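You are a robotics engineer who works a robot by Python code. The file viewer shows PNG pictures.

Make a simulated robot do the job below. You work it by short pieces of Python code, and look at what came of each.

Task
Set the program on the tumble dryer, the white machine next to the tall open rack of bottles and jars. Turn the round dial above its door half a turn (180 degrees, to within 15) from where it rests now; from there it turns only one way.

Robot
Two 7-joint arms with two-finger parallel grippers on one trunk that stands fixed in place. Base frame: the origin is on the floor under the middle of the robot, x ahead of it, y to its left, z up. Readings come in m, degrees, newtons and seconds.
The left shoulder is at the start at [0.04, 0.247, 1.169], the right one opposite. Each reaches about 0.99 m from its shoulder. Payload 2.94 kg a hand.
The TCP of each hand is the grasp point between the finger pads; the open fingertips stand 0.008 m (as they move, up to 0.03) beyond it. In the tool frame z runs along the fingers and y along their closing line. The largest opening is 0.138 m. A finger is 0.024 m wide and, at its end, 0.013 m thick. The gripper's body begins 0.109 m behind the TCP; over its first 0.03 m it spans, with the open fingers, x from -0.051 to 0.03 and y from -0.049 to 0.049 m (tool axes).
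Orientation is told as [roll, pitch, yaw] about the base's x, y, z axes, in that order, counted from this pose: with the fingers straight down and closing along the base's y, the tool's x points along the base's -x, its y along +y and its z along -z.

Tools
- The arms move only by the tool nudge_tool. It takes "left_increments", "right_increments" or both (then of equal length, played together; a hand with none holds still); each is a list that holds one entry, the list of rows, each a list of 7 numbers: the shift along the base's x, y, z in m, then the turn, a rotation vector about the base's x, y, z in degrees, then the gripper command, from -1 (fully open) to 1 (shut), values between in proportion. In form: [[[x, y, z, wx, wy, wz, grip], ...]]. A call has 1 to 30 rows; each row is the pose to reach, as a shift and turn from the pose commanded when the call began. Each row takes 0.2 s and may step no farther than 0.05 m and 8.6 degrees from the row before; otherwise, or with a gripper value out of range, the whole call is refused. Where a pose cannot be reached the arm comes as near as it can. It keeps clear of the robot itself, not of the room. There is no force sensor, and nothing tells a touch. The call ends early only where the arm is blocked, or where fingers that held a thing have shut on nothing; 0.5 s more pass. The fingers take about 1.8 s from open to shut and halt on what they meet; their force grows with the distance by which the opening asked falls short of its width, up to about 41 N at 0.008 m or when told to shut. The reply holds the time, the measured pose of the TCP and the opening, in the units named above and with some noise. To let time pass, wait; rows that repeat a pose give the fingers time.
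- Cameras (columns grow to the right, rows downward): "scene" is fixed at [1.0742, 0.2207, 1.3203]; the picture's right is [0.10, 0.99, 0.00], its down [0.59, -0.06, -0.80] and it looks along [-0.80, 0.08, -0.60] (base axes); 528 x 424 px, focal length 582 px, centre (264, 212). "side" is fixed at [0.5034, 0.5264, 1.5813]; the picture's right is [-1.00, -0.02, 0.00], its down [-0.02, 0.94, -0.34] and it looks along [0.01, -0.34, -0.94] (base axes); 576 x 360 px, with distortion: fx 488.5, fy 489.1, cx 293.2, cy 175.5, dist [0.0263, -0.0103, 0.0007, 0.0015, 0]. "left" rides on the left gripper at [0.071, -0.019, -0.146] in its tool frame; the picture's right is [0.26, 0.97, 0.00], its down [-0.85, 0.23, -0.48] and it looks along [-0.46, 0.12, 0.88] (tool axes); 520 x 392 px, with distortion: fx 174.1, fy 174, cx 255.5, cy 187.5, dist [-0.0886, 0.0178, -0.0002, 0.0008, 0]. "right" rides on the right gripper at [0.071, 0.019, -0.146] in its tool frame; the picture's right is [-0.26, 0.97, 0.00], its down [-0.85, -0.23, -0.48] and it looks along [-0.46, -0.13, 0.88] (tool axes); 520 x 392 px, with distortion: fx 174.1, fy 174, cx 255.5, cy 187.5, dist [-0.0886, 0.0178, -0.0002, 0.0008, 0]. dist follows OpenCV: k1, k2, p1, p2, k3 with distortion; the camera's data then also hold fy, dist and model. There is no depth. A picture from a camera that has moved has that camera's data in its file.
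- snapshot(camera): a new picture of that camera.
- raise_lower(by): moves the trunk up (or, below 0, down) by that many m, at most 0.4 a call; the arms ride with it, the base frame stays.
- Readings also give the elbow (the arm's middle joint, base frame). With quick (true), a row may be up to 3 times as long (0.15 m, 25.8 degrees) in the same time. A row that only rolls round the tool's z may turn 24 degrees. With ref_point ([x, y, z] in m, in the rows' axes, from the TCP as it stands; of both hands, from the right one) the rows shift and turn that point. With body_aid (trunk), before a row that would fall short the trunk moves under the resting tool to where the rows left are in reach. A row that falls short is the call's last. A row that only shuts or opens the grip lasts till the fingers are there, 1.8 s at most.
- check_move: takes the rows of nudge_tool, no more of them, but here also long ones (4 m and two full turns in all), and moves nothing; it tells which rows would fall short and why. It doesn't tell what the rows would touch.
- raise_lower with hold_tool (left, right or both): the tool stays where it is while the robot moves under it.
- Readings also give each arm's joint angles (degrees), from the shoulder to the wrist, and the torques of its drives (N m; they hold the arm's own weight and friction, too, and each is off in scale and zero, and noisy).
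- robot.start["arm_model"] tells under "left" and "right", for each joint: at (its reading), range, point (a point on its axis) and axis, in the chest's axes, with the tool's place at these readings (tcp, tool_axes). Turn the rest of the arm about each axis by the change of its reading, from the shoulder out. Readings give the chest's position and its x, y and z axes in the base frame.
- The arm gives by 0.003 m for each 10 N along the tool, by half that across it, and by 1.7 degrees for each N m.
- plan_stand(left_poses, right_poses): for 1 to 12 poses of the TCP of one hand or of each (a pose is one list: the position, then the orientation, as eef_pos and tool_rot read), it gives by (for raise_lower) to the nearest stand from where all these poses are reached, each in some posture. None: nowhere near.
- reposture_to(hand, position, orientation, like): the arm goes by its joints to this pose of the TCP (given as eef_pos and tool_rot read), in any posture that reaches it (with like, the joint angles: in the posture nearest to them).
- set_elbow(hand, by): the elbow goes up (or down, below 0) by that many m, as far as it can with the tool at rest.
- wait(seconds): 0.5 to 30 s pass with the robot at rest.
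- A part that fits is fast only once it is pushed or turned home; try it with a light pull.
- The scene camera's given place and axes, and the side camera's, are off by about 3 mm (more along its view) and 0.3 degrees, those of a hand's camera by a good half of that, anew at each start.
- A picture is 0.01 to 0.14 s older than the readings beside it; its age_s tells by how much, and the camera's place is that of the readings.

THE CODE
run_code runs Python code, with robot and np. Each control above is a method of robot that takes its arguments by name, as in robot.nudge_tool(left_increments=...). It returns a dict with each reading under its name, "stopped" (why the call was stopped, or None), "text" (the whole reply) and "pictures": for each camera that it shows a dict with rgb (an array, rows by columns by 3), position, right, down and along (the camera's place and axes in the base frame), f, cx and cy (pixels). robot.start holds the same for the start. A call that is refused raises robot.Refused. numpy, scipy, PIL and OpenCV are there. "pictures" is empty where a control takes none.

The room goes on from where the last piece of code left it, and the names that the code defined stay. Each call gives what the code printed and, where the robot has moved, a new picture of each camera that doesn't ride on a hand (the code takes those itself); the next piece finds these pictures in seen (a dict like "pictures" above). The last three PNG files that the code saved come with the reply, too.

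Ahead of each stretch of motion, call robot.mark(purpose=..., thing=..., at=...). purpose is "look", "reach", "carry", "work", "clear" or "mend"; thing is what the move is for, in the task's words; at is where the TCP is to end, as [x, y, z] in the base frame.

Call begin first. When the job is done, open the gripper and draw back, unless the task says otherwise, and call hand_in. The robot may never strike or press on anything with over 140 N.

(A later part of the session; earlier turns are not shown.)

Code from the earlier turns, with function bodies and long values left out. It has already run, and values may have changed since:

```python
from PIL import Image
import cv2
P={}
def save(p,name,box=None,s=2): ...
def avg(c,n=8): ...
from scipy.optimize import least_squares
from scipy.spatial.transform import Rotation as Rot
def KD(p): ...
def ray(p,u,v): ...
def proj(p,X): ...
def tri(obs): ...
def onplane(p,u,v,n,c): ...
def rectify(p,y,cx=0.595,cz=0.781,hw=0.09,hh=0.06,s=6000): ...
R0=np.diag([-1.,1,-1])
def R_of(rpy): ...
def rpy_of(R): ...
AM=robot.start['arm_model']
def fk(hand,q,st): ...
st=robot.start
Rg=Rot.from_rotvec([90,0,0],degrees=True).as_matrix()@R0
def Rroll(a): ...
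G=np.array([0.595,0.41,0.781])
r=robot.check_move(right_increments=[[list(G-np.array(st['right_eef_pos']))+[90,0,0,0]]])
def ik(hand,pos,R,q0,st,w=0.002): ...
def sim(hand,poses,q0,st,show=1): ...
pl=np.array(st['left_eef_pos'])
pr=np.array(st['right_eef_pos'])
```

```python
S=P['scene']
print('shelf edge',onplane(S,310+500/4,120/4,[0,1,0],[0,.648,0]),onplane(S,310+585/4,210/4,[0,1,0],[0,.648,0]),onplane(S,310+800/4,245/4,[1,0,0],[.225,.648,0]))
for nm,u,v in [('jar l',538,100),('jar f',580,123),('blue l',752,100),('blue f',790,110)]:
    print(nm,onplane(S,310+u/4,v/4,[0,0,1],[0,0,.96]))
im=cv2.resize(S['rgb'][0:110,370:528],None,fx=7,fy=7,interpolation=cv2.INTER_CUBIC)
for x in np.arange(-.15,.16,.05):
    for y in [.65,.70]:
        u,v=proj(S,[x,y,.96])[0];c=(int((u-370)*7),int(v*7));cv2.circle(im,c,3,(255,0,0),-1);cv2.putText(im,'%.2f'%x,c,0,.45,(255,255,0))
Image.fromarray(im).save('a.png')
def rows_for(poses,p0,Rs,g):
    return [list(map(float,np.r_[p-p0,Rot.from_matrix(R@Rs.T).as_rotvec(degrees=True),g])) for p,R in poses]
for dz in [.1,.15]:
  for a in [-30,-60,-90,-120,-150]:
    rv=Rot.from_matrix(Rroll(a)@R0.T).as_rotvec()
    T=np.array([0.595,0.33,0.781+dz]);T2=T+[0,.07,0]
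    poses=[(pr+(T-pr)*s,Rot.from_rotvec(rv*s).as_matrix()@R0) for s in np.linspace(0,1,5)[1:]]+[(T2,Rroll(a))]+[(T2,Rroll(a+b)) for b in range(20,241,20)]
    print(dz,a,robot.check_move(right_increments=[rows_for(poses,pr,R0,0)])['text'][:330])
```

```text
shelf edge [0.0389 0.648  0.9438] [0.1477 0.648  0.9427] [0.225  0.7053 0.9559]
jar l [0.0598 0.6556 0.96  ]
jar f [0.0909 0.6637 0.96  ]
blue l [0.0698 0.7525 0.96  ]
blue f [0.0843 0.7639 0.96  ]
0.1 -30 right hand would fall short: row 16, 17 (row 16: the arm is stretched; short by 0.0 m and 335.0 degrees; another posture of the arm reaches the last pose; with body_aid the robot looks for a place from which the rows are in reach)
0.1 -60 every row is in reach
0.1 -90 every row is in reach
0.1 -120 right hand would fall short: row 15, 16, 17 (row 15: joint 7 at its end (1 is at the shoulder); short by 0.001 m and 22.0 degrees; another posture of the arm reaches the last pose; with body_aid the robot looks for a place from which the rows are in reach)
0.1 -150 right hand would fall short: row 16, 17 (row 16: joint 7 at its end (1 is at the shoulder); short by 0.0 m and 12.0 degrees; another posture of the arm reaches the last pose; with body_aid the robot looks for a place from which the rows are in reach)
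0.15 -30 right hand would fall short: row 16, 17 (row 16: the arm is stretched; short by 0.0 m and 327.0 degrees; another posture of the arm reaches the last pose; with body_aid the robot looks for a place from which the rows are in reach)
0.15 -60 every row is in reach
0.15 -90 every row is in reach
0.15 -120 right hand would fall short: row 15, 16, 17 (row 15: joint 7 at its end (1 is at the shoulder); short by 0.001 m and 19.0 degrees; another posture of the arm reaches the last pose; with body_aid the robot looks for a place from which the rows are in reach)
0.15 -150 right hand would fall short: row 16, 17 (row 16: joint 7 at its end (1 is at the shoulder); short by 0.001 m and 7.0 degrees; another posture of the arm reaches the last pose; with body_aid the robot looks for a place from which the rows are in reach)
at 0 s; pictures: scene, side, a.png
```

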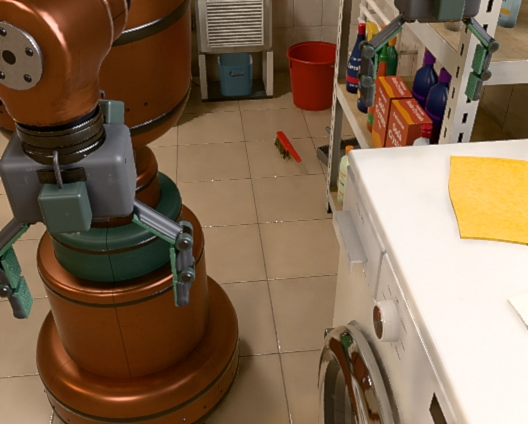

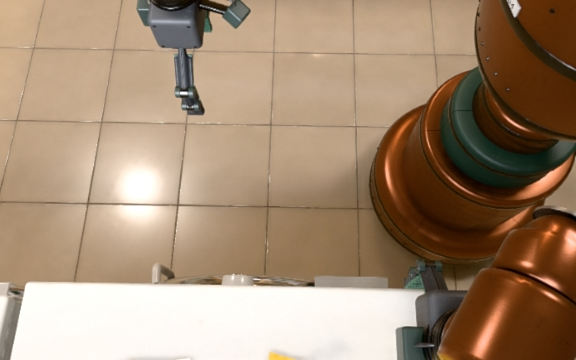

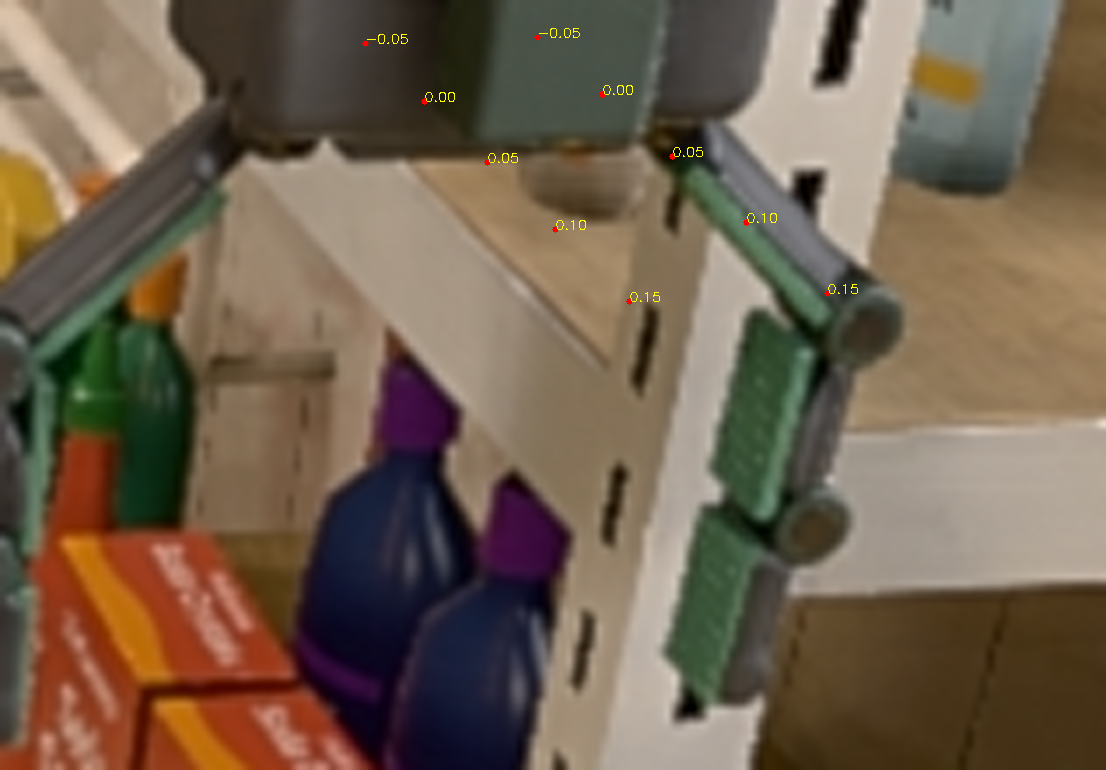

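```python
q=np.array(st['left_joint angles'])
for dz in np.linspace(0,-.1,6):
    s2=dict(st);s2['chest position']=np.array(st['chest position'])+[0,0,dz]
    q,e=ik('left',pl,R0,q,s2);pts=fk('left',q,s2)[2];print(round(dz,2),q.round(0),pts[3],pts[4])
print('shelf2',onplane(S,310+108/4,335/4,[0,1,0],[0,.64,0]))
for dz in [.06,.08,.1]:
  for a in [-60,-75,-90]:
    rv=Rot.from_matrix(Rroll(a)@R0.T).as_rotvec()
    T=np.array([0.595,0.34,0.781+dz]);T2=T+[0,.063,0]
    poses=[(pr+(T-pr)*s,Rot.from_rotvec(rv*s).as_matrix()@R0) for s in np.linspace(0,1,17)[1:]]+[(T2,Rroll(a))]+[(T2,Rroll(a+b)) for b in range(20,221,20)]
    print(dz,a,robot.check_move(right_increments=[rows_for(poses,pr,R0,0)])['text'][:200])
```

```text
0.0 [-42.  92.  51. 132.  99. -90.  32.] [0.0087 0.619  1.214 ] [0.119  0.5865 1.2189]
-0.02 [-41.  92.  54. 131. 101. -93.  32.] [0.0096 0.6191 1.1944] [0.1193 0.5866 1.2064]
-0.04 [-40.  92.  57. 130. 103. -96.  32.] [0.0115 0.6191 1.1756] [0.1203 0.5866 1.1944]
-0.06 [-39.  92.  59. 129. 106. -99.  33.] [0.0143 0.619  1.1578] [0.1217 0.5866 1.1831]
-0.08 [ -38.   93.   62.  128.  108. -101.   33.] [0.0178 0.6189 1.1408] [0.1237 0.5865 1.1723]
-0.1 [ -37.   94.   64.  127.  110. -104.   33.] [0.022  0.6185 1.1247] [0.1259 0.5863 1.162 ]
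shelf2 [-0.6676  0.64    0.5201]
0.06 -60 every row is in reach
0.06 -75 every row is in reach
0.06 -90 right hand would fall short: row 25, 26, 27, 28 (row 25: joint 7 at its end (1 is at the shoulder); short by 0.001 m and 19.0 degrees; another posture of the arm reaches the last pose; with body_aid t
0.08 -60 every row is in reach
0.08 -75 every row is in reach
0.08 -90 every row is in reach
0.1 -60 every row is in reach
0.1 -75 every row is in reach
0.1 -90 every row is in reach
at 0 s; pictures: scene, side
```

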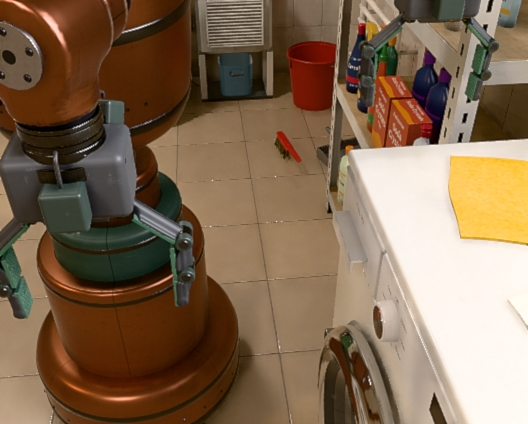

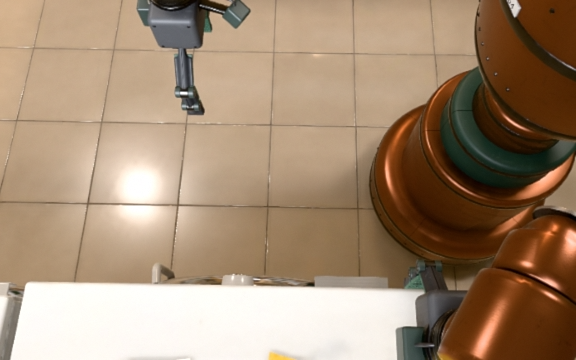

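```python
def ease(n,r=0.25):
    t=np.linspace(0,1,1001);v=np.minimum(1,np.minimum(t,1-t)/r);c=np.cumsum(v);c/=c[-1]
    return np.interp(np.arange(1,n+1)/n,t,c)
def path1(a,T,n=19):
    return [(pr+(T-pr)*s,Rot.from_rotvec([90*s,0,0],degrees=True).as_matrix()@R0@Rot.from_rotvec([0,0,a*s],degrees=True).as_matrix()) for s in ease(n)]
T=np.array([0.595,0.335,0.861]);T2=T+[0,.067,0]
for a in [-60,-75]:
    ps=path1(a,T);print(np.abs(ps[-1][1]-Rroll(a)).max())
    q=sim('right',ps,st['right_joint angles'],st,3)
    q=sim('right',[(T2,Rroll(a+b)) for b in range(0,181,10)],q,st,6)
    for sg in [1,-1]:
        print(a,sg,robot.check_move(right_increments=[rows_for(ps+[(T2,Rroll(a+sg*b)) for b in range(0,201,20)],pr,R0,0)])['text'][:200])
```

```text
1.9229626863835638e-16
0 [ 97.  15. -76.  67.  92. -87.  70.] 0.0 elbow [ 0.449 -0.186  1.186] wrist [0.656 0.107 1.173]
3 [ 93.  18. -72.  73.  91. -80.  65.] 0.0 elbow [ 0.452 -0.212  1.168] wrist [0.649 0.088 1.162]
6 [ 85.  22. -67.  80.  89. -65.  53.] 0.0 elbow [ 0.449 -0.249  1.121] wrist [0.637 0.056 1.122]
9 [ 75.  21. -63.  83.  87. -49.  35.] 0.0 elbow [ 0.433 -0.266  1.058] wrist [0.624 0.038 1.058]
12 [ 64.  15. -57.  80.  93. -37.   6.] 0.0 elbow [ 0.402 -0.251  0.987] wrist [0.611 0.041 0.975]
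15 [ 54.   3. -42.  68. 105. -39. -34.] 0.0 elbow [ 0.354 -0.196  0.925] wrist [0.599 0.064 0.891]
18 [ 52.  -3. -35.  61. 110. -43. -50.] 0.0 elbow [ 0.337 -0.166  0.915] wrist [0.595 0.078 0.861]
0 [ 60. -13. -29.  42. 111. -45. -60.] 0.0 elbow [ 0.343 -0.091  0.958] wrist [0.595 0.145 0.861]
6 [ 63. -11. -36.  40. 121. -43.  -3.] 0.0 elbow [ 0.354 -0.097  0.968] wrist [0.595 0.145 0.861]
12 [ 66.  -9. -44.  38. 135. -41.  52.] 0.0 elbow [ 0.366 -0.101  0.984] wrist [0.595 0.145 0.861]
18 [ 70.  -8. -53.  34. 150. -41. 106.] 0.0 elbow [ 0.376 -0.098  1.001] wrist [0.595 0.145 0.861]
-60 1 every row is in reach
-60 -1 right hand would fall short: row 26, 27, 28, 29, 30 (row 26: joint 7 at its end (1 is at the shoulder); short by 0.0 m and 5.0 degrees; another posture of the arm reaches the last pose; with body_aid 
2.144786184852406e-16
0 [ 97.  15. -76.  67.  92. -87.  70.] 0.0 elbow [ 0.449 -0.186  1.186] wrist [0.656 0.107 1.173]
3 [ 93.  18. -72.  73.  91. -80.  63.] 0.0 elbow [ 0.452 -0.212  1.168] wrist [0.649 0.088 1.162]
6 [ 85.  22. -67.  80.  89. -65.  48.] 0.0 elbow [ 0.449 -0.249  1.121] wrist [0.637 0.056 1.122]
9 [ 75.  21. -63.  83.  87. -49.  27.] 0.0 elbow [ 0.433 -0.266  1.059] wrist [0.624 0.038 1.058]
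12 [ 64.  15. -57.  80.  93. -37.  -5.] 0.0 elbow [ 0.402 -0.251  0.987] wrist [0.611 0.041 0.975]
15 [ 54.   3. -42.  68. 105. -39. -48.] 0.0 elbow [ 0.354 -0.195  0.925] wrist [0.599 0.064 0.891]
18 [ 52.  -3. -35.  61. 109. -44. -65.] 0.0 elbow [ 0.337 -0.165  0.914] wrist [0.595 0.078 0.861]
0 [ 60. -13. -29.  42. 111. -45. -75.] 0.0 elbow [ 0.342 -0.09   0.958] wrist [0.595 0.145 0.861]
6 [ 63. -11. -36.  40. 121. -43. -18.] 0.0 elbow [ 0.354 -0.097  0.968] wrist [0.595 0.145 0.861]
12 [ 66.  -9. -44.  38. 134. -41.  37.] 0.0 elbow [ 0.366 -0.101  0.983] wrist [0.595 0.145 0.861]
18 [ 70.  -8. -52.  34. 149. -41.  91.] 0.0 elbow [ 0.376 -0.098  1.001] wrist [0.595 0.145 0.861]
-75 1 every row is in reach
-75 -1 right hand would fall short: row 26 (row 26: the arm would meet the robot's body; short by 0.0 m and 317.0 degrees; another posture of the arm reaches the last pose; with body_aid the robot looks for
at 0 s; pictures: scene, side
```

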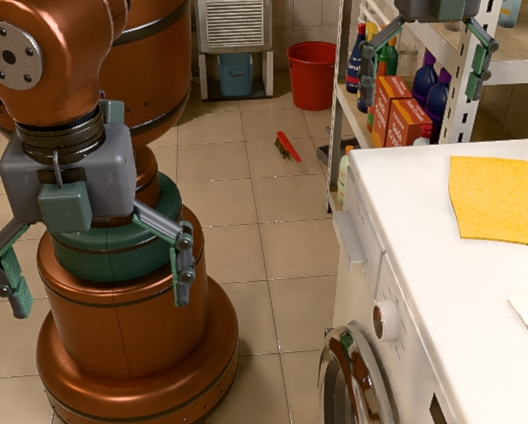

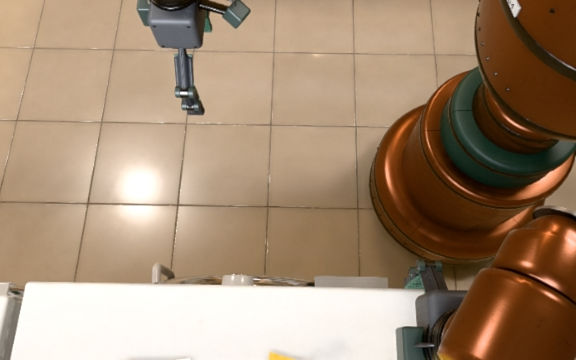

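```python
A0=-90
ps=path1(A0,T,21)
print(robot.check_move(right_increments=[rows_for(ps+[(T2,Rroll(A0+b)) for b in range(0,201,25)],pr,R0,0)])['text'][:200])
Rs=R_of(st['right_tool_rot'])
rows=rows_for(ps,pr,Rs,0)
gp=1-2*0.078/0.138
for r_,s in zip(rows,ease(21)): r_[6]=float(-1+(gp+1)*s)
robot.mark(purpose='reach',thing='round dial of the tumble dryer',at=[0.595,0.40,0.781])
r=robot.nudge_tool(right_increments=[rows]);print(r['text'])
P['r1']=avg('right',5)
save(P['r1'],'a.png',s=2)
save(P['r1'],'b.png',(360,60,520,260),5)
```

```text
every row is in reach
time: 4.7
left_eef_pos: [0.352, 0.5184, 0.9626]
left_tool_rot: [0.0, 0.0, -0.1]
left_grip_width: 0.1383
left_joint angles: [-42.1, 91.6, 51.2, 131.6, 98.6, -90.1, 32.0]
left_joint torques: [3.31, 9.98, 15.03, -1.99, -1.16, 0.15, 0.06]
left_elbow: [0.0083, 0.6178, 1.2159]
right_eef_pos: [0.5971, 0.3361, 0.8607]
right_tool_rot: [48.3, -89.8, 41.8]
right_grip_width: 0.0793
right_joint angles: [52.2, -2.9, -35.0, 60.1, 109.6, -44.0, -80.9]
right_joint torques: [20.34, -4.45, 5.93, 10.78, 0.96, 0.84, -0.06]
right_elbow: [0.3395, -0.1632, 0.9199]
right joints allow a turn about the tool's z of: [280.0, -90.0]
trunk travel left (down, up): [-0.335, 0.399]
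chest position: [0.0343, 0.0007, 1.1637]
chest axes: [[0.9954, -0.0001, -0.0954], [0.0, 1.0, -0.0004], [0.0954, 0.0004, 0.9954]]
at 5 s; pictures: scene, side, a.png, b.png
```

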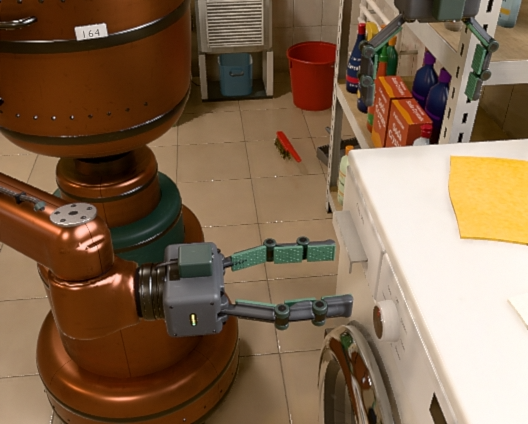

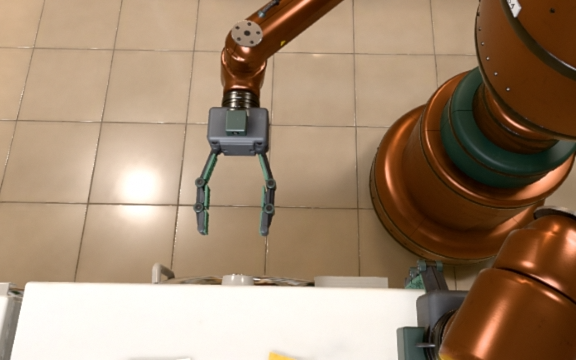

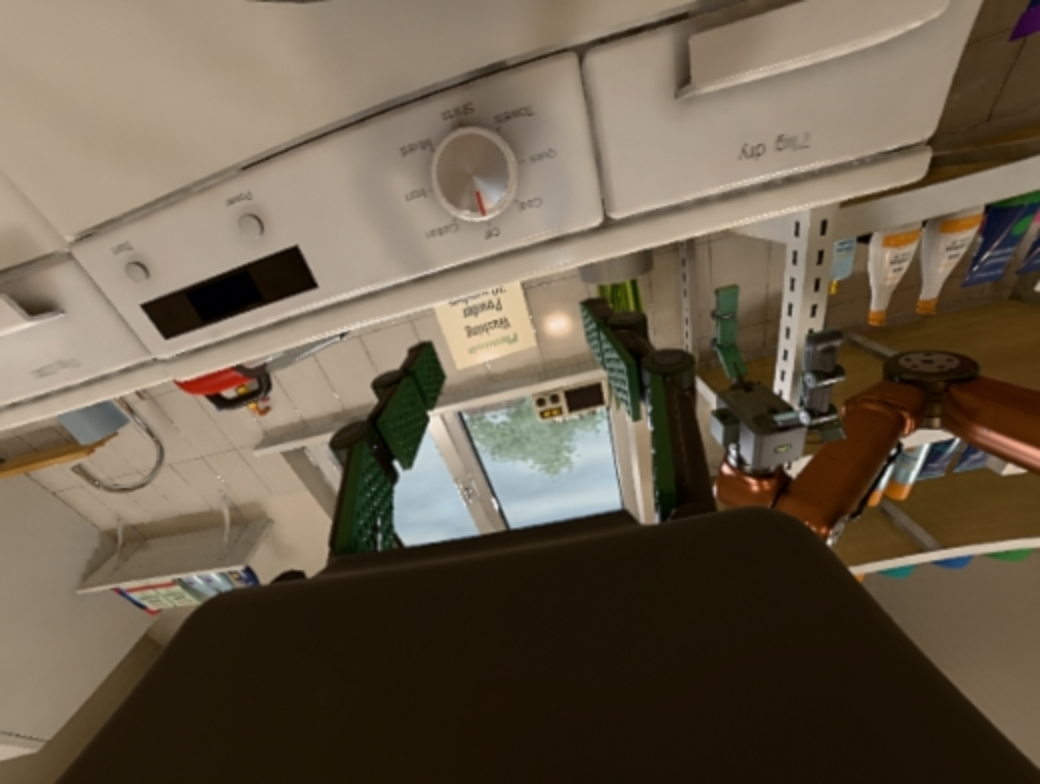

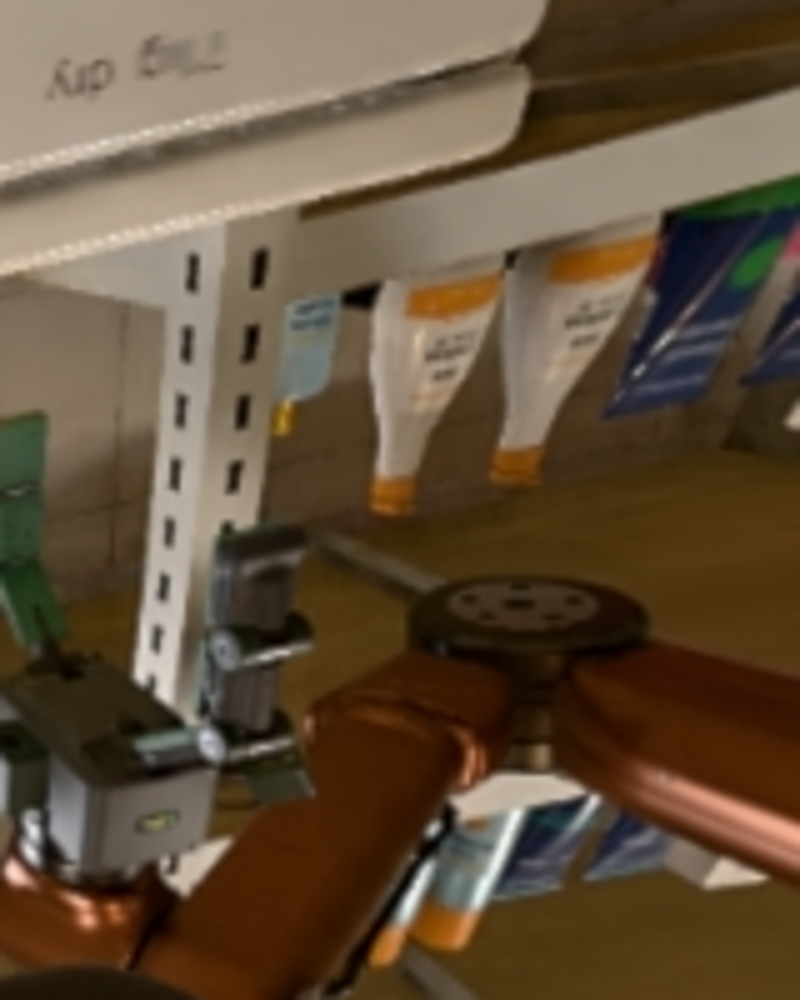

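```python
st1=r
p=P['r1']
def bp(u,v): return 360+u/5,60+v/5
for nm,u,v in [('cap1',391,515),('cap2',513,484),('pouch',608,414)]:
    for y in [.66,.68,.70]: print(nm,onplane(p,*bp(u,v),[0,1,0],[0,y,0]))
ax=np.array(st1['chest axes']).T@np.array(AM['left']['axis'][3]);E=np.array(st1['left_elbow']);print(ax)
for t in [0,.03,.04,.05,.06]: print(t,(proj(p,E+ax*t)[0]-[360,60])*5)
for u,v in [(408,620),(650,625),(525,575),(520,603)]:
    X=onplane(p,*bp(u,v),ax,E+ax*.04);print(X,np.linalg.norm(X-E-ax*.04))
# post edge
o,d=ray(p,*bp(213,330));o2,d2=ray(P['left'],520,60)
t=np.linalg.solve(np.c_[d[:2],-d2[:2]],(o2-o)[:2]);print('post corner',o+d*t[0])
o,d=ray(p,*bp(391,500));o2,d2=ray(S,370+582/7,185/7)
t=np.linalg.solve(np.c_[d[:2],-d2[:2]],(o2-o)[:2]);print('bottle1',o+d*t[0],o2+d2*t[1])
P['side1']=avg('side',5);P['scene1']=avg('scene',5)
Image.fromarray(rectify(p,0.412)).save('a.png')
save(P['side1'],'b.png',(180,190,300,300),8)
save(P['scene1'],'c.png',(290,220,420,350),7)
```

```text
cap1 [0.0711 0.66   1.102 ]
cap1 [0.0496 0.68   1.1152]
cap1 [0.0281 0.7    1.1285]
cap2 [-0.0049  0.66    1.1005]
cap2 [-0.0297  0.68    1.1137]
cap2 [-0.0544  0.7     1.1269]
pouch [-0.0495  0.66    1.0673]
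pouch [-0.0761  0.68    1.0791]
pouch [-0.1027  0.7     1.0909]
[ 0.0806  0.1273 -0.9885]
0 [506.045  677.7627]
0.03 [510.3557 636.5473]
0.04 [511.7936 622.4432]
0.05 [513.232  608.1515]
0.06 [514.6709 593.6692]
[0.0443 0.656  1.1833] 0.04714028709033181
[-0.0251  0.5868  1.1687] 0.05200702659062784
[-0.0426  0.6666  1.1776] 0.06957073163730021
[-0.0107  0.6394  1.1767] 0.027639316158236792
post corner [0.2274 0.6289 0.946 ]
bottle1 [0.0604 0.6722 1.0991] [0.0604 0.6722 0.957 ]
at 5 s; pictures: a.png, b.png, c.png
```

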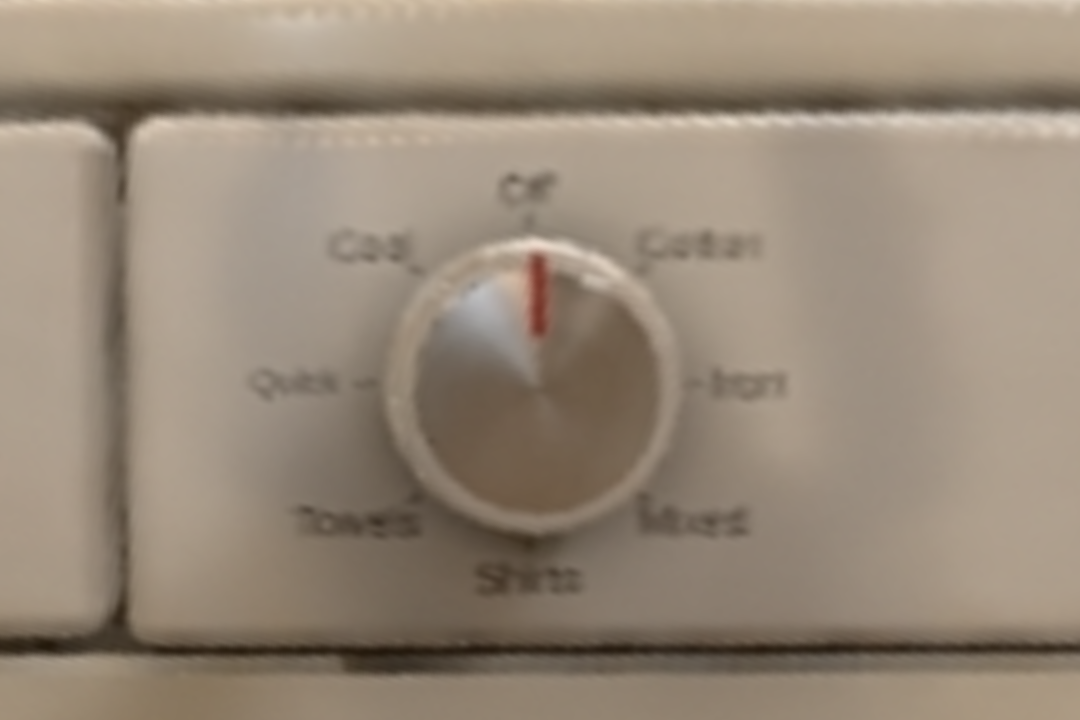

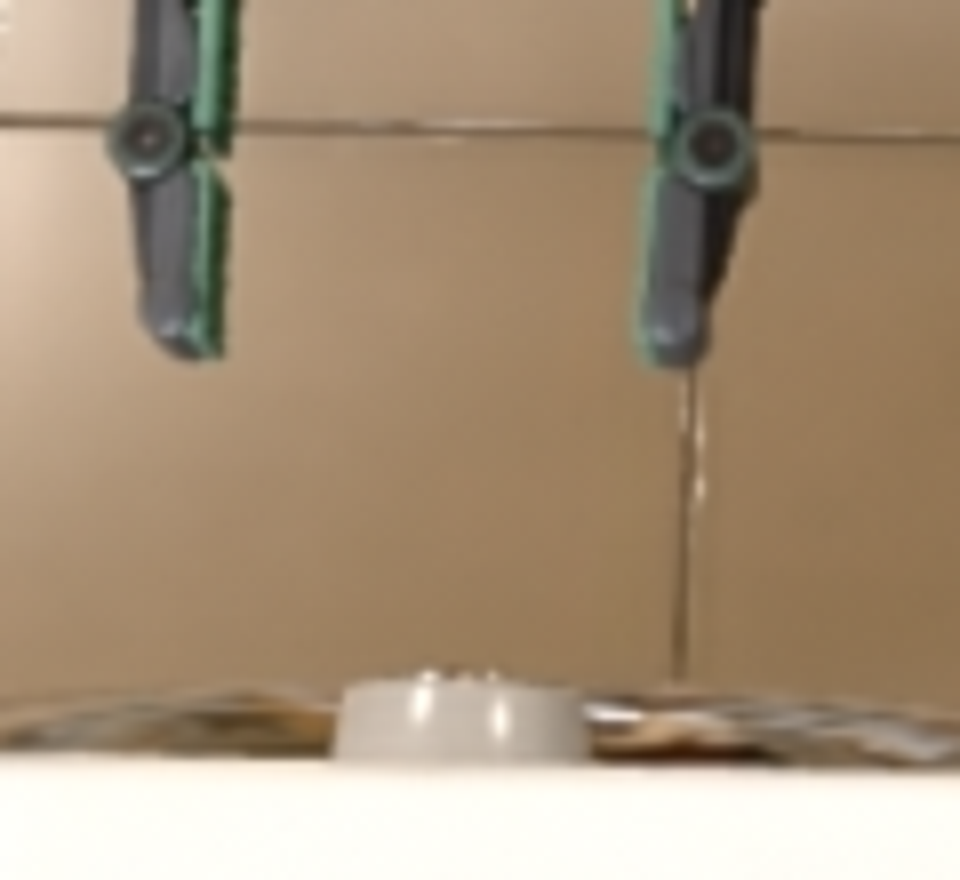

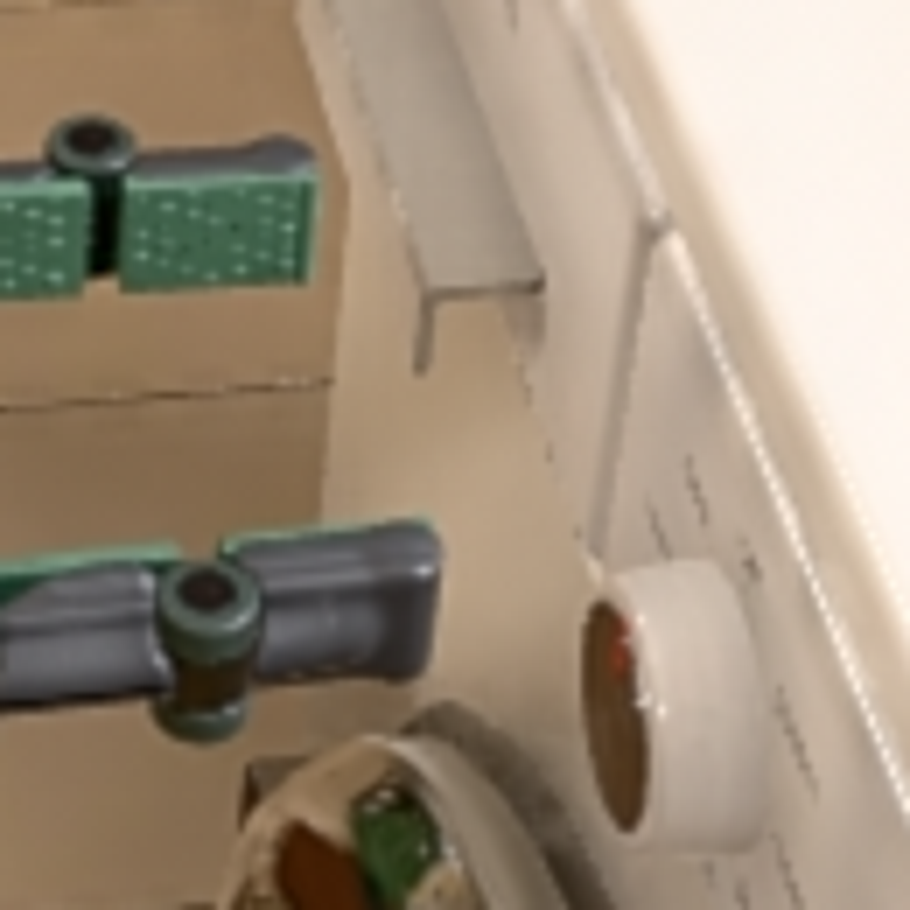

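```python
for u,v in [(470,785),(520,772),(560,775),(520,810),(590,795),(200,850),(205,890)]: print('upper lip',onplane(p,*bp(u,v),[0,1,0],[0,.63,0]))
for u,v in [(500,162),(500,255)]: print('lower lip',onplane(p,*bp(u,v),[0,1,0],[0,.63,0]))
def unrect(pp,u,v,y): return proj(pp,[0.595+u/6000-.09,y,0.781-v/6000+.06])[0]
c1=unrect(p,538,390,.412);c0=unrect(P['right'],533,380,.412)
print('face',tri([(p,*c1),(P['right'],*c0)]),tri([(p,*c1),(P['scene'],378,322.2),(P['side'],237.8,275.3)]))
print('Off',tri([(p,*unrect(p,528,189,.412)),(P['right'],*unrect(P['right'],527,69,.412))]))
print('Cotton',tri([(p,*unrect(p,700,245,.412)),(P['right'],*unrect(P['right'],707,127,.412))]))
print('Cotton sc',tri([(p,*unrect(p,700,245,.412)),(P['scene'],*unrect(P['scene'],645,305,.438))]))
print('Iron sc',tri([(p,*unrect(p,749,385,.412)),(P['scene'],*unrect(P['scene'],697,461,.438))]))
# finger tips (upper inner corners)
t1=tri([(P['side1'],180+650/8,190+366/8),(P['scene1'],290+318/7,220+172/7)]);t2=tri([(P['side1'],180+207/8,190+360/8),(P['scene1'],290+430/7,220+517/7)])
print('tips',t1,t2,st1['right_eef_pos'])
print('knob base side (scene)',onplane(P['scene1'],290+745/7,220+848/7,[1,0,0],[.615,0,0]))
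q1=np.array(st1['right_joint angles'])
for dz in [-.05,-.06,-.07,-.08]:
    s2=dict(st1);s2['chest position']=np.array(st1['chest position'])+[0,0,dz];print(dz)
    sim('right',[(np.array([.595,.402,.778]),Rroll(A0+b)) for b in range(0,191,10)],q1,s2,19)
```

```text
upper lip [-0.0112  0.63    1.3213]
upper lip [-0.0456  0.63    1.3194]
upper lip [-0.077   0.63    1.3312]
upper lip [-0.0583  0.63    1.359 ]
upper lip [-0.1069  0.63    1.3587]
upper lip [0.1844 0.63   1.3233]
upper lip [0.1737 0.63   1.3675]
lower lip [0.0909 0.63   0.8977]
lower lip [0.0781 0.63   0.9436]
face (array([0.5943, 0.4137, 0.7759]), [array([ 0.4, -0.1]), array([-0.1,  0.4])]) (array([0.5947, 0.4116, 0.7777]), [array([0.4, 1.6]), array([-0.6,  1.5]), array([0.8, 0.5])])
Off (array([0.5939, 0.4339, 0.8115]), [array([ 0.5, -0.1]), array([-0.5,  0.8])])
Cotton (array([0.6258, 0.4337, 0.8012]), [array([ 0.2, -0. ]), array([-0.1,  0.2])])
Cotton sc (array([0.6247, 0.4326, 0.8021]), [array([1. , 0.5]), array([-0. ,  1.2])])
Iron sc (array([0.6334, 0.4323, 0.7768]), [array([1.2, 0.6]), array([-0.1,  1.4])])
tips (array([0.5527, 0.3633, 0.8733]), [array([ 0.9, -2.1]), array([2.6, 0.9])]) (array([0.6347, 0.3639, 0.8722]), [array([ 0.9, -1.8]), array([2.6, 0.8])]) [0.5971, 0.3361, 0.8607]
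knob base side (scene) [0.615  0.4314 0.7665]
-0.05
0 [  67.  -21.   -3.   21.   98.  -55. -105.] 0.08 elbow [ 0.343 -0.05   0.945] wrist [0.594 0.145 0.778]
19 [ 67. -22.   6.  20.  90. -57.  85.] 0.07 elbow [ 0.341 -0.045  0.948] wrist [0.594 0.145 0.778]
-0.06
0 [ 63. -17. -22.  30. 111. -50. -99.] 0.01 elbow [ 0.343 -0.07   0.916] wrist [0.595 0.145 0.778]
19 [ 73. -16. -36.  14. 139. -52.  79.] 0.0 elbow [ 0.359 -0.05   0.962] wrist [0.595 0.145 0.778]
-0.07
0 [ 62. -15. -26.  36. 112. -47. -95.] 0.0 elbow [ 0.342 -0.08   0.896] wrist [0.595 0.145 0.778]
19 [ 71. -11. -50.  27. 149. -45.  82.] 0.0 elbow [ 0.369 -0.081  0.936] wrist [0.595 0.145 0.778]
-0.08
0 [ 61. -14. -28.  40. 111. -46. -92.] 0.0 elbow [ 0.342 -0.088  0.88 ] wrist [0.595 0.145 0.778]
19 [ 71.  -9. -53.  32. 151. -42.  84.] 0.0 elbow [ 0.375 -0.094  0.924] wrist [0.595 0.145 0.778]
at 5 s; pictures: none, as the robot has not moved
```

```python
robot.mark(purpose='reach',thing='round dial of the tumble dryer',at=[0.5945,0.399,0.7765])
r=robot.set_elbow(hand='left',by=0.025);print(r['stopped'],r['left_elbow'],r['left_joint torques'])
if r['stopped'] is None and r['left_elbow'][2]>1.233:
    r=robot.raise_lower(by=-0.07,hold_tool='left')
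print(r['text'])
P['r2']=avg('right',6);P['side2']=avg('side',4);P['scene2']=avg('scene',4)
save(P['r2'],'a.png',s=2)
save(P['r2'],'b.png',(360,80,520,280),5)
Image.fromarray(rectify(P['r2'],0.412)).save('c.png')
```

```text
None [0.0063, 0.6141, 1.2389] [3.56, 6.95, 14.88, -2.37, -1.13, 0.04, 0.08]
time: 7.4
left_eef_pos: [0.353, 0.5179, 0.9623]
left_tool_rot: [0.0, 0.0, -0.1]
left_grip_width: 0.1383
left_joint angles: [-49.2, 90.1, 73.3, 131.0, 107.7, -98.4, 31.5]
left_joint torques: [1.85, 8.39, 14.13, -3.9, -1.27, 0.26, 0.05]
left_elbow: [0.0108, 0.6171, 1.1592]
right_eef_pos: [0.597, 0.3352, 0.7922]
right_tool_rot: [23.7, -89.9, 66.6]
right_grip_width: 0.0793
right_joint angles: [46.1, -10.8, -21.2, 67.7, 86.8, -53.3, -73.8]
right_joint torques: [19.2, -8.79, 3.39, 12.15, 1.04, 1.01, -0.2]
right_elbow: [0.3067, -0.1317, 0.8082]
trunk travel left (down, up): [-0.265, 0.469]
chest position: [0.055, 0.0002, 1.0932]
chest axes: [[0.9884, -0.0001, -0.152], [0.0, 1.0, -0.0005], [0.152, 0.0005, 0.9884]]
at 7 s; pictures: scene, side, a.png, b.png, c.png
```

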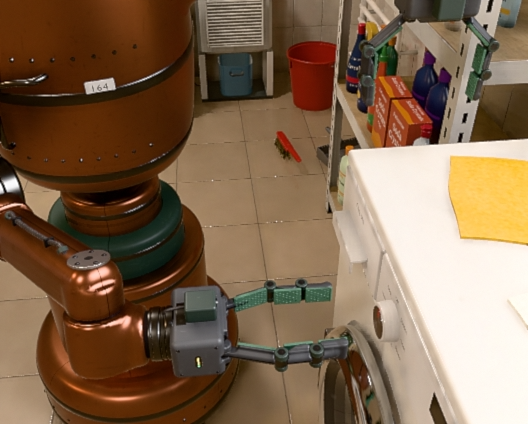

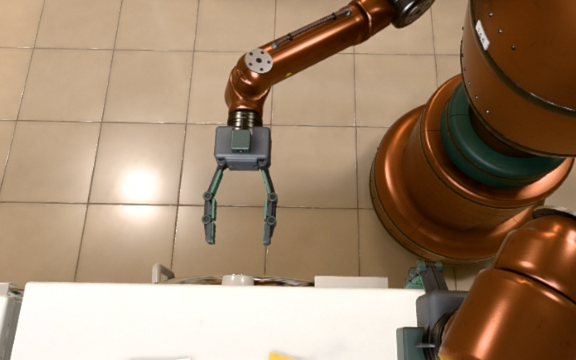

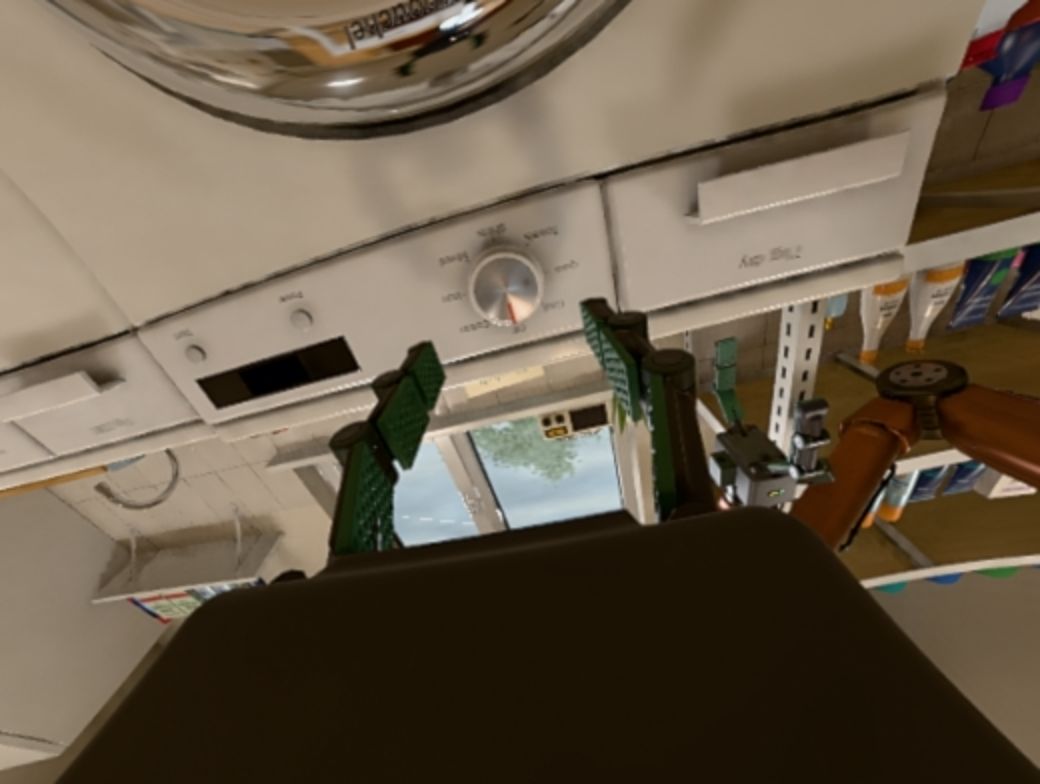

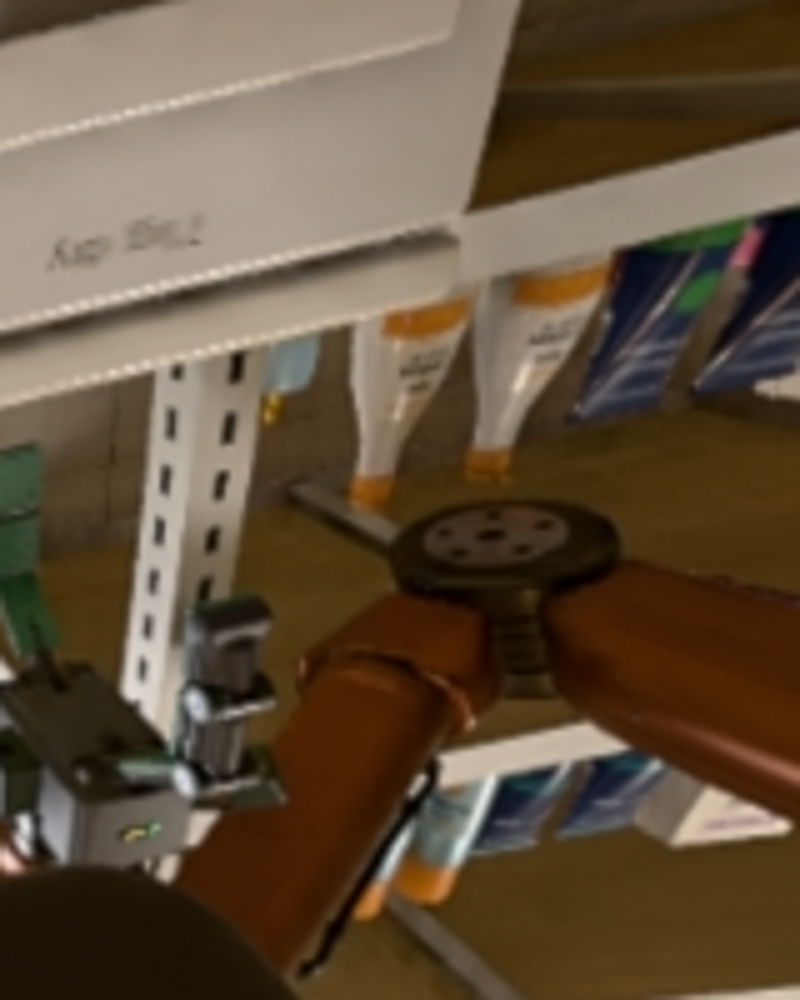

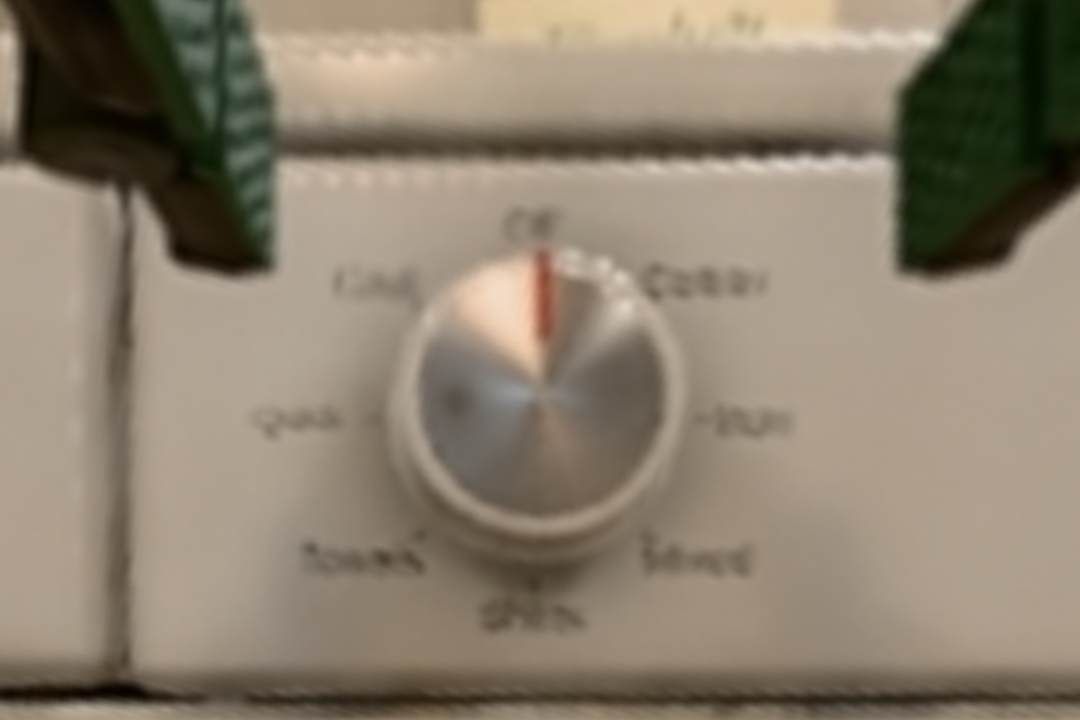

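```python
def state(n=8):
    rs=[robot.snapshot(camera='side') for i in range(n)]
    s=dict(rs[-1]);
    if 'right_eef_pos' not in s: print(s.keys());return s
    s['right_eef_pos']=np.mean([x['right_eef_pos'] for x in rs],0)
    s['R']=Rot.from_matrix([R_of(x['right_tool_rot']) for x in rs]).mean().as_matrix()
    s['sd']=np.std([x['right_eef_pos'] for x in rs],0)
    return s
st2=r
s_=state();print(s_.get('right_eef_pos'),s_.get('sd'),s_.get('R'))
p2=P['r2']
c2=unrect(p2,543,397,.412)
print('face',tri([(p,*c1),(P['right'],*c0),(p2,*c2)]))
for u,v in [(275,268),(900,270),(274,95),(900,95)]: print('tip hand cam',onplane(p2,*unrect(p2,u,v,.412),[0,1,0],[0,.363,0]))
print('caps',onplane(p2,360+369/5,80+506/5,[0,1,0],[0,.672,0]),onplane(p2,360+487/5,80+482/5,[0,1,0],[0,.672,0]))
print('before',onplane(p,*bp(391,515),[0,1,0],[0,.672,0]),onplane(p,*bp(513,484),[0,1,0],[0,.672,0]))
pts=fk('left',st2['left_joint angles'],st2)[2]
n=np.cross(pts[3]-pts[1],pts[5]-pts[3]);n/=np.linalg.norm(n);print(n)
Dc=np.array(st2['left_elbow'])+n*.053
for c in [(0.06,.672,1.108),(-.02,.672,1.108)]:
    v=np.array(c)-Dc;print('axial',v@n,'radial',np.linalg.norm(v-n*(v@n)))
save(P['side2'],'b.png',(180,190,300,300),8)
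pc=np.array(st2['right_eef_pos']);Rc=R_of(st2['right_tool_rot'])
Gp=np.array([.5955,.400,.7765])
print(robot.check_move(right_increments=[rows_for([(Gp,Rroll(A0+b)) for b in range(0,201,10)],pc,Rc,0)])['text'])
sim('right',[(Gp,Rroll(A0+b)) for b in range(0,191,10)],st2['right_joint angles'],st2,19)
```

```text
dict_keys(['stopped', 'text', 'taken', 'pictures'])
None None None
face (array([0.5948, 0.4141, 0.7756]), [array([-0. , -0.3]), array([-0.1,  0.8]), array([0.7, 0. ])])
tip hand cam [0.5566 0.363  0.7797]
tip hand cam [0.6379 0.363  0.7794]
tip hand cam [0.5565 0.363  0.8022]
tip hand cam [0.6379 0.363  0.8022]
caps [0.0617 0.672  1.1063] [-0.0196  0.672   1.1096]
before [0.0582 0.672  1.1099] [-0.0198  0.672   1.1085]
[ 0.2211  0.182  -0.9581]
axial 0.016924948283993314 radial 0.05627247646479452
axial -0.0007633055076860156 radial 0.06209201034365569
right hand would fall short: row 20, 21 (row 20: joint 7 at its end (1 is at the shoulder); short by 0.001 m and 83.0 degrees; another posture of the arm reaches the last pose; with body_aid the robot looks for a place from which the rows are in reach)
0 [ 55. -18. -17.  50.  91. -50. -85.] 0.0 elbow [ 0.322 -0.078  0.851] wrist [0.596 0.143 0.776]
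19 [ 55. -17. -18.  50.  92. -50. 105.] 0.0 elbow [ 0.324 -0.08   0.851] wrist [0.596 0.143 0.776]
at 7 s; pictures: scene, side, b.png
```

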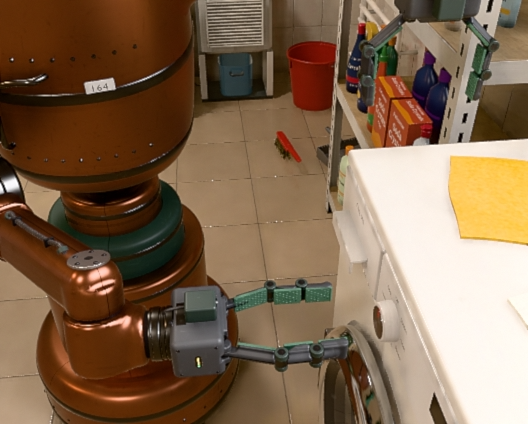

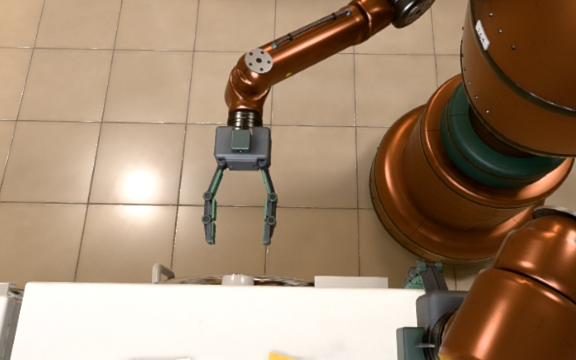

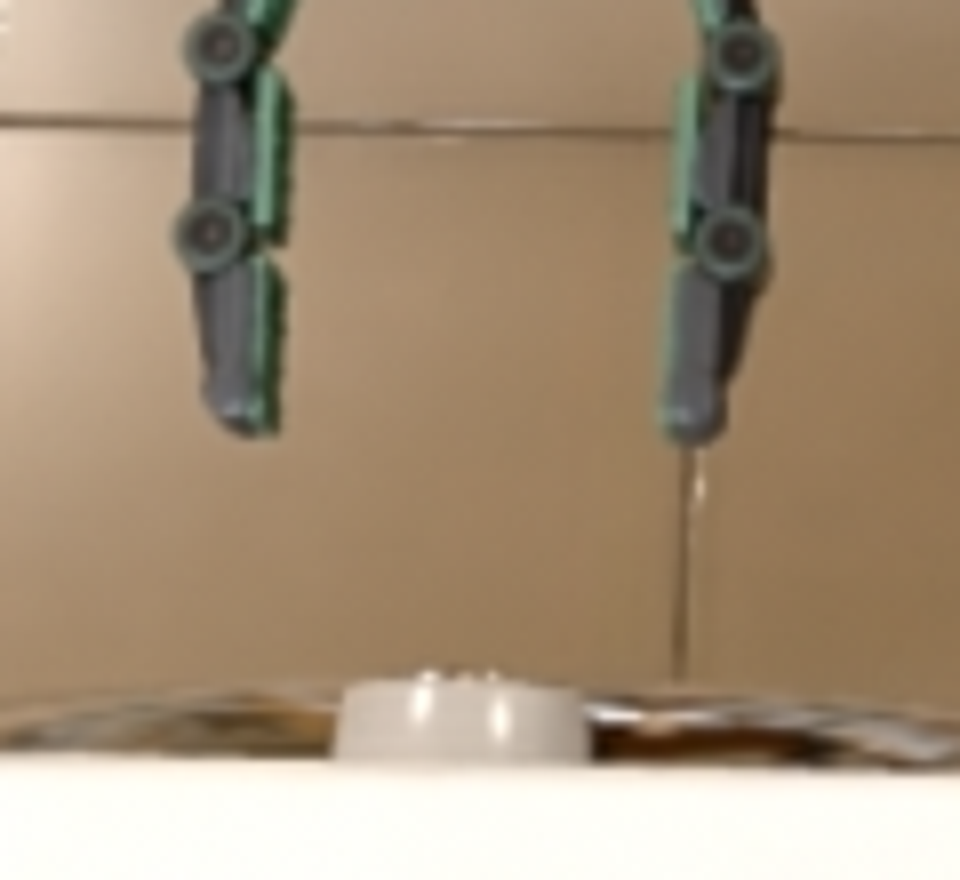

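```python
robot.mark(purpose='reach',thing='round dial of the tumble dryer',at=[0.595,0.398,0.7765])
r=robot.set_elbow(hand='left',by=0.04);print(r['stopped'],r['left_elbow'],r['right_eef_pos'],r['right_tool_rot'])
d=np.array([-0.0018,0.0625,-0.0157])
g2=1-2*0.062/0.138
rows=[list(map(float,np.r_[d*s,0,0,0,gp+(g2-gp)*s])) for s in ease(6,.35)]
r=robot.nudge_tool(right_increments=[rows]);print(r['text']);st3=r
P['r3']=avg('right',6);P['side3']=avg('side',4);P['scene3']=avg('scene',4)
Image.fromarray(rectify(P['r3'],0.413)).save('a.png')
save(P['side3'],'b.png',(195,235,285,305),10)
save(P['scene3'],'c.png',(320,270,430,370),8)
```

```text
None [0.0054, 0.6063, 1.196] [0.5971, 0.3352, 0.7921] [40.1, -89.8, 50.2]
time: 10.4
left_eef_pos: [0.353, 0.5179, 0.9619]
left_tool_rot: [0.0, 0.0, -0.1]
left_grip_width: 0.1383
left_joint angles: [-66.5, 91.6, 85.7, 130.7, 108.6, -92.2, 29.8]
left_joint torques: [2.21, 2.93, 14.58, -4.31, -1.16, 0.16, 0.08]
left_elbow: [0.006, 0.6073, 1.1971]
right_eef_pos: [0.5939, 0.398, 0.7766]
right_tool_rot: [91.5, -89.9, -1.2]
right_grip_width: 0.0631
right_joint angles: [54.8, -16.0, -21.0, 50.5, 94.1, -48.7, -84.6]
right_joint torques: [19.08, -7.24, 3.84, 11.86, 1.1, 0.91, -0.09]
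right_elbow: [0.3255, -0.0875, 0.8508]
right joints allow a turn about the tool's z of: [260.0, -80.0]
trunk travel left (down, up): [-0.265, 0.469]
chest position: [0.0548, 0.0002, 1.0937]
chest axes: [[0.9885, -0.0001, -0.1514], [0.0, 1.0, -0.0006], [0.1514, 0.0006, 0.9885]]
at 10 s; pictures: scene, side, a.png, b.png, c.png
```

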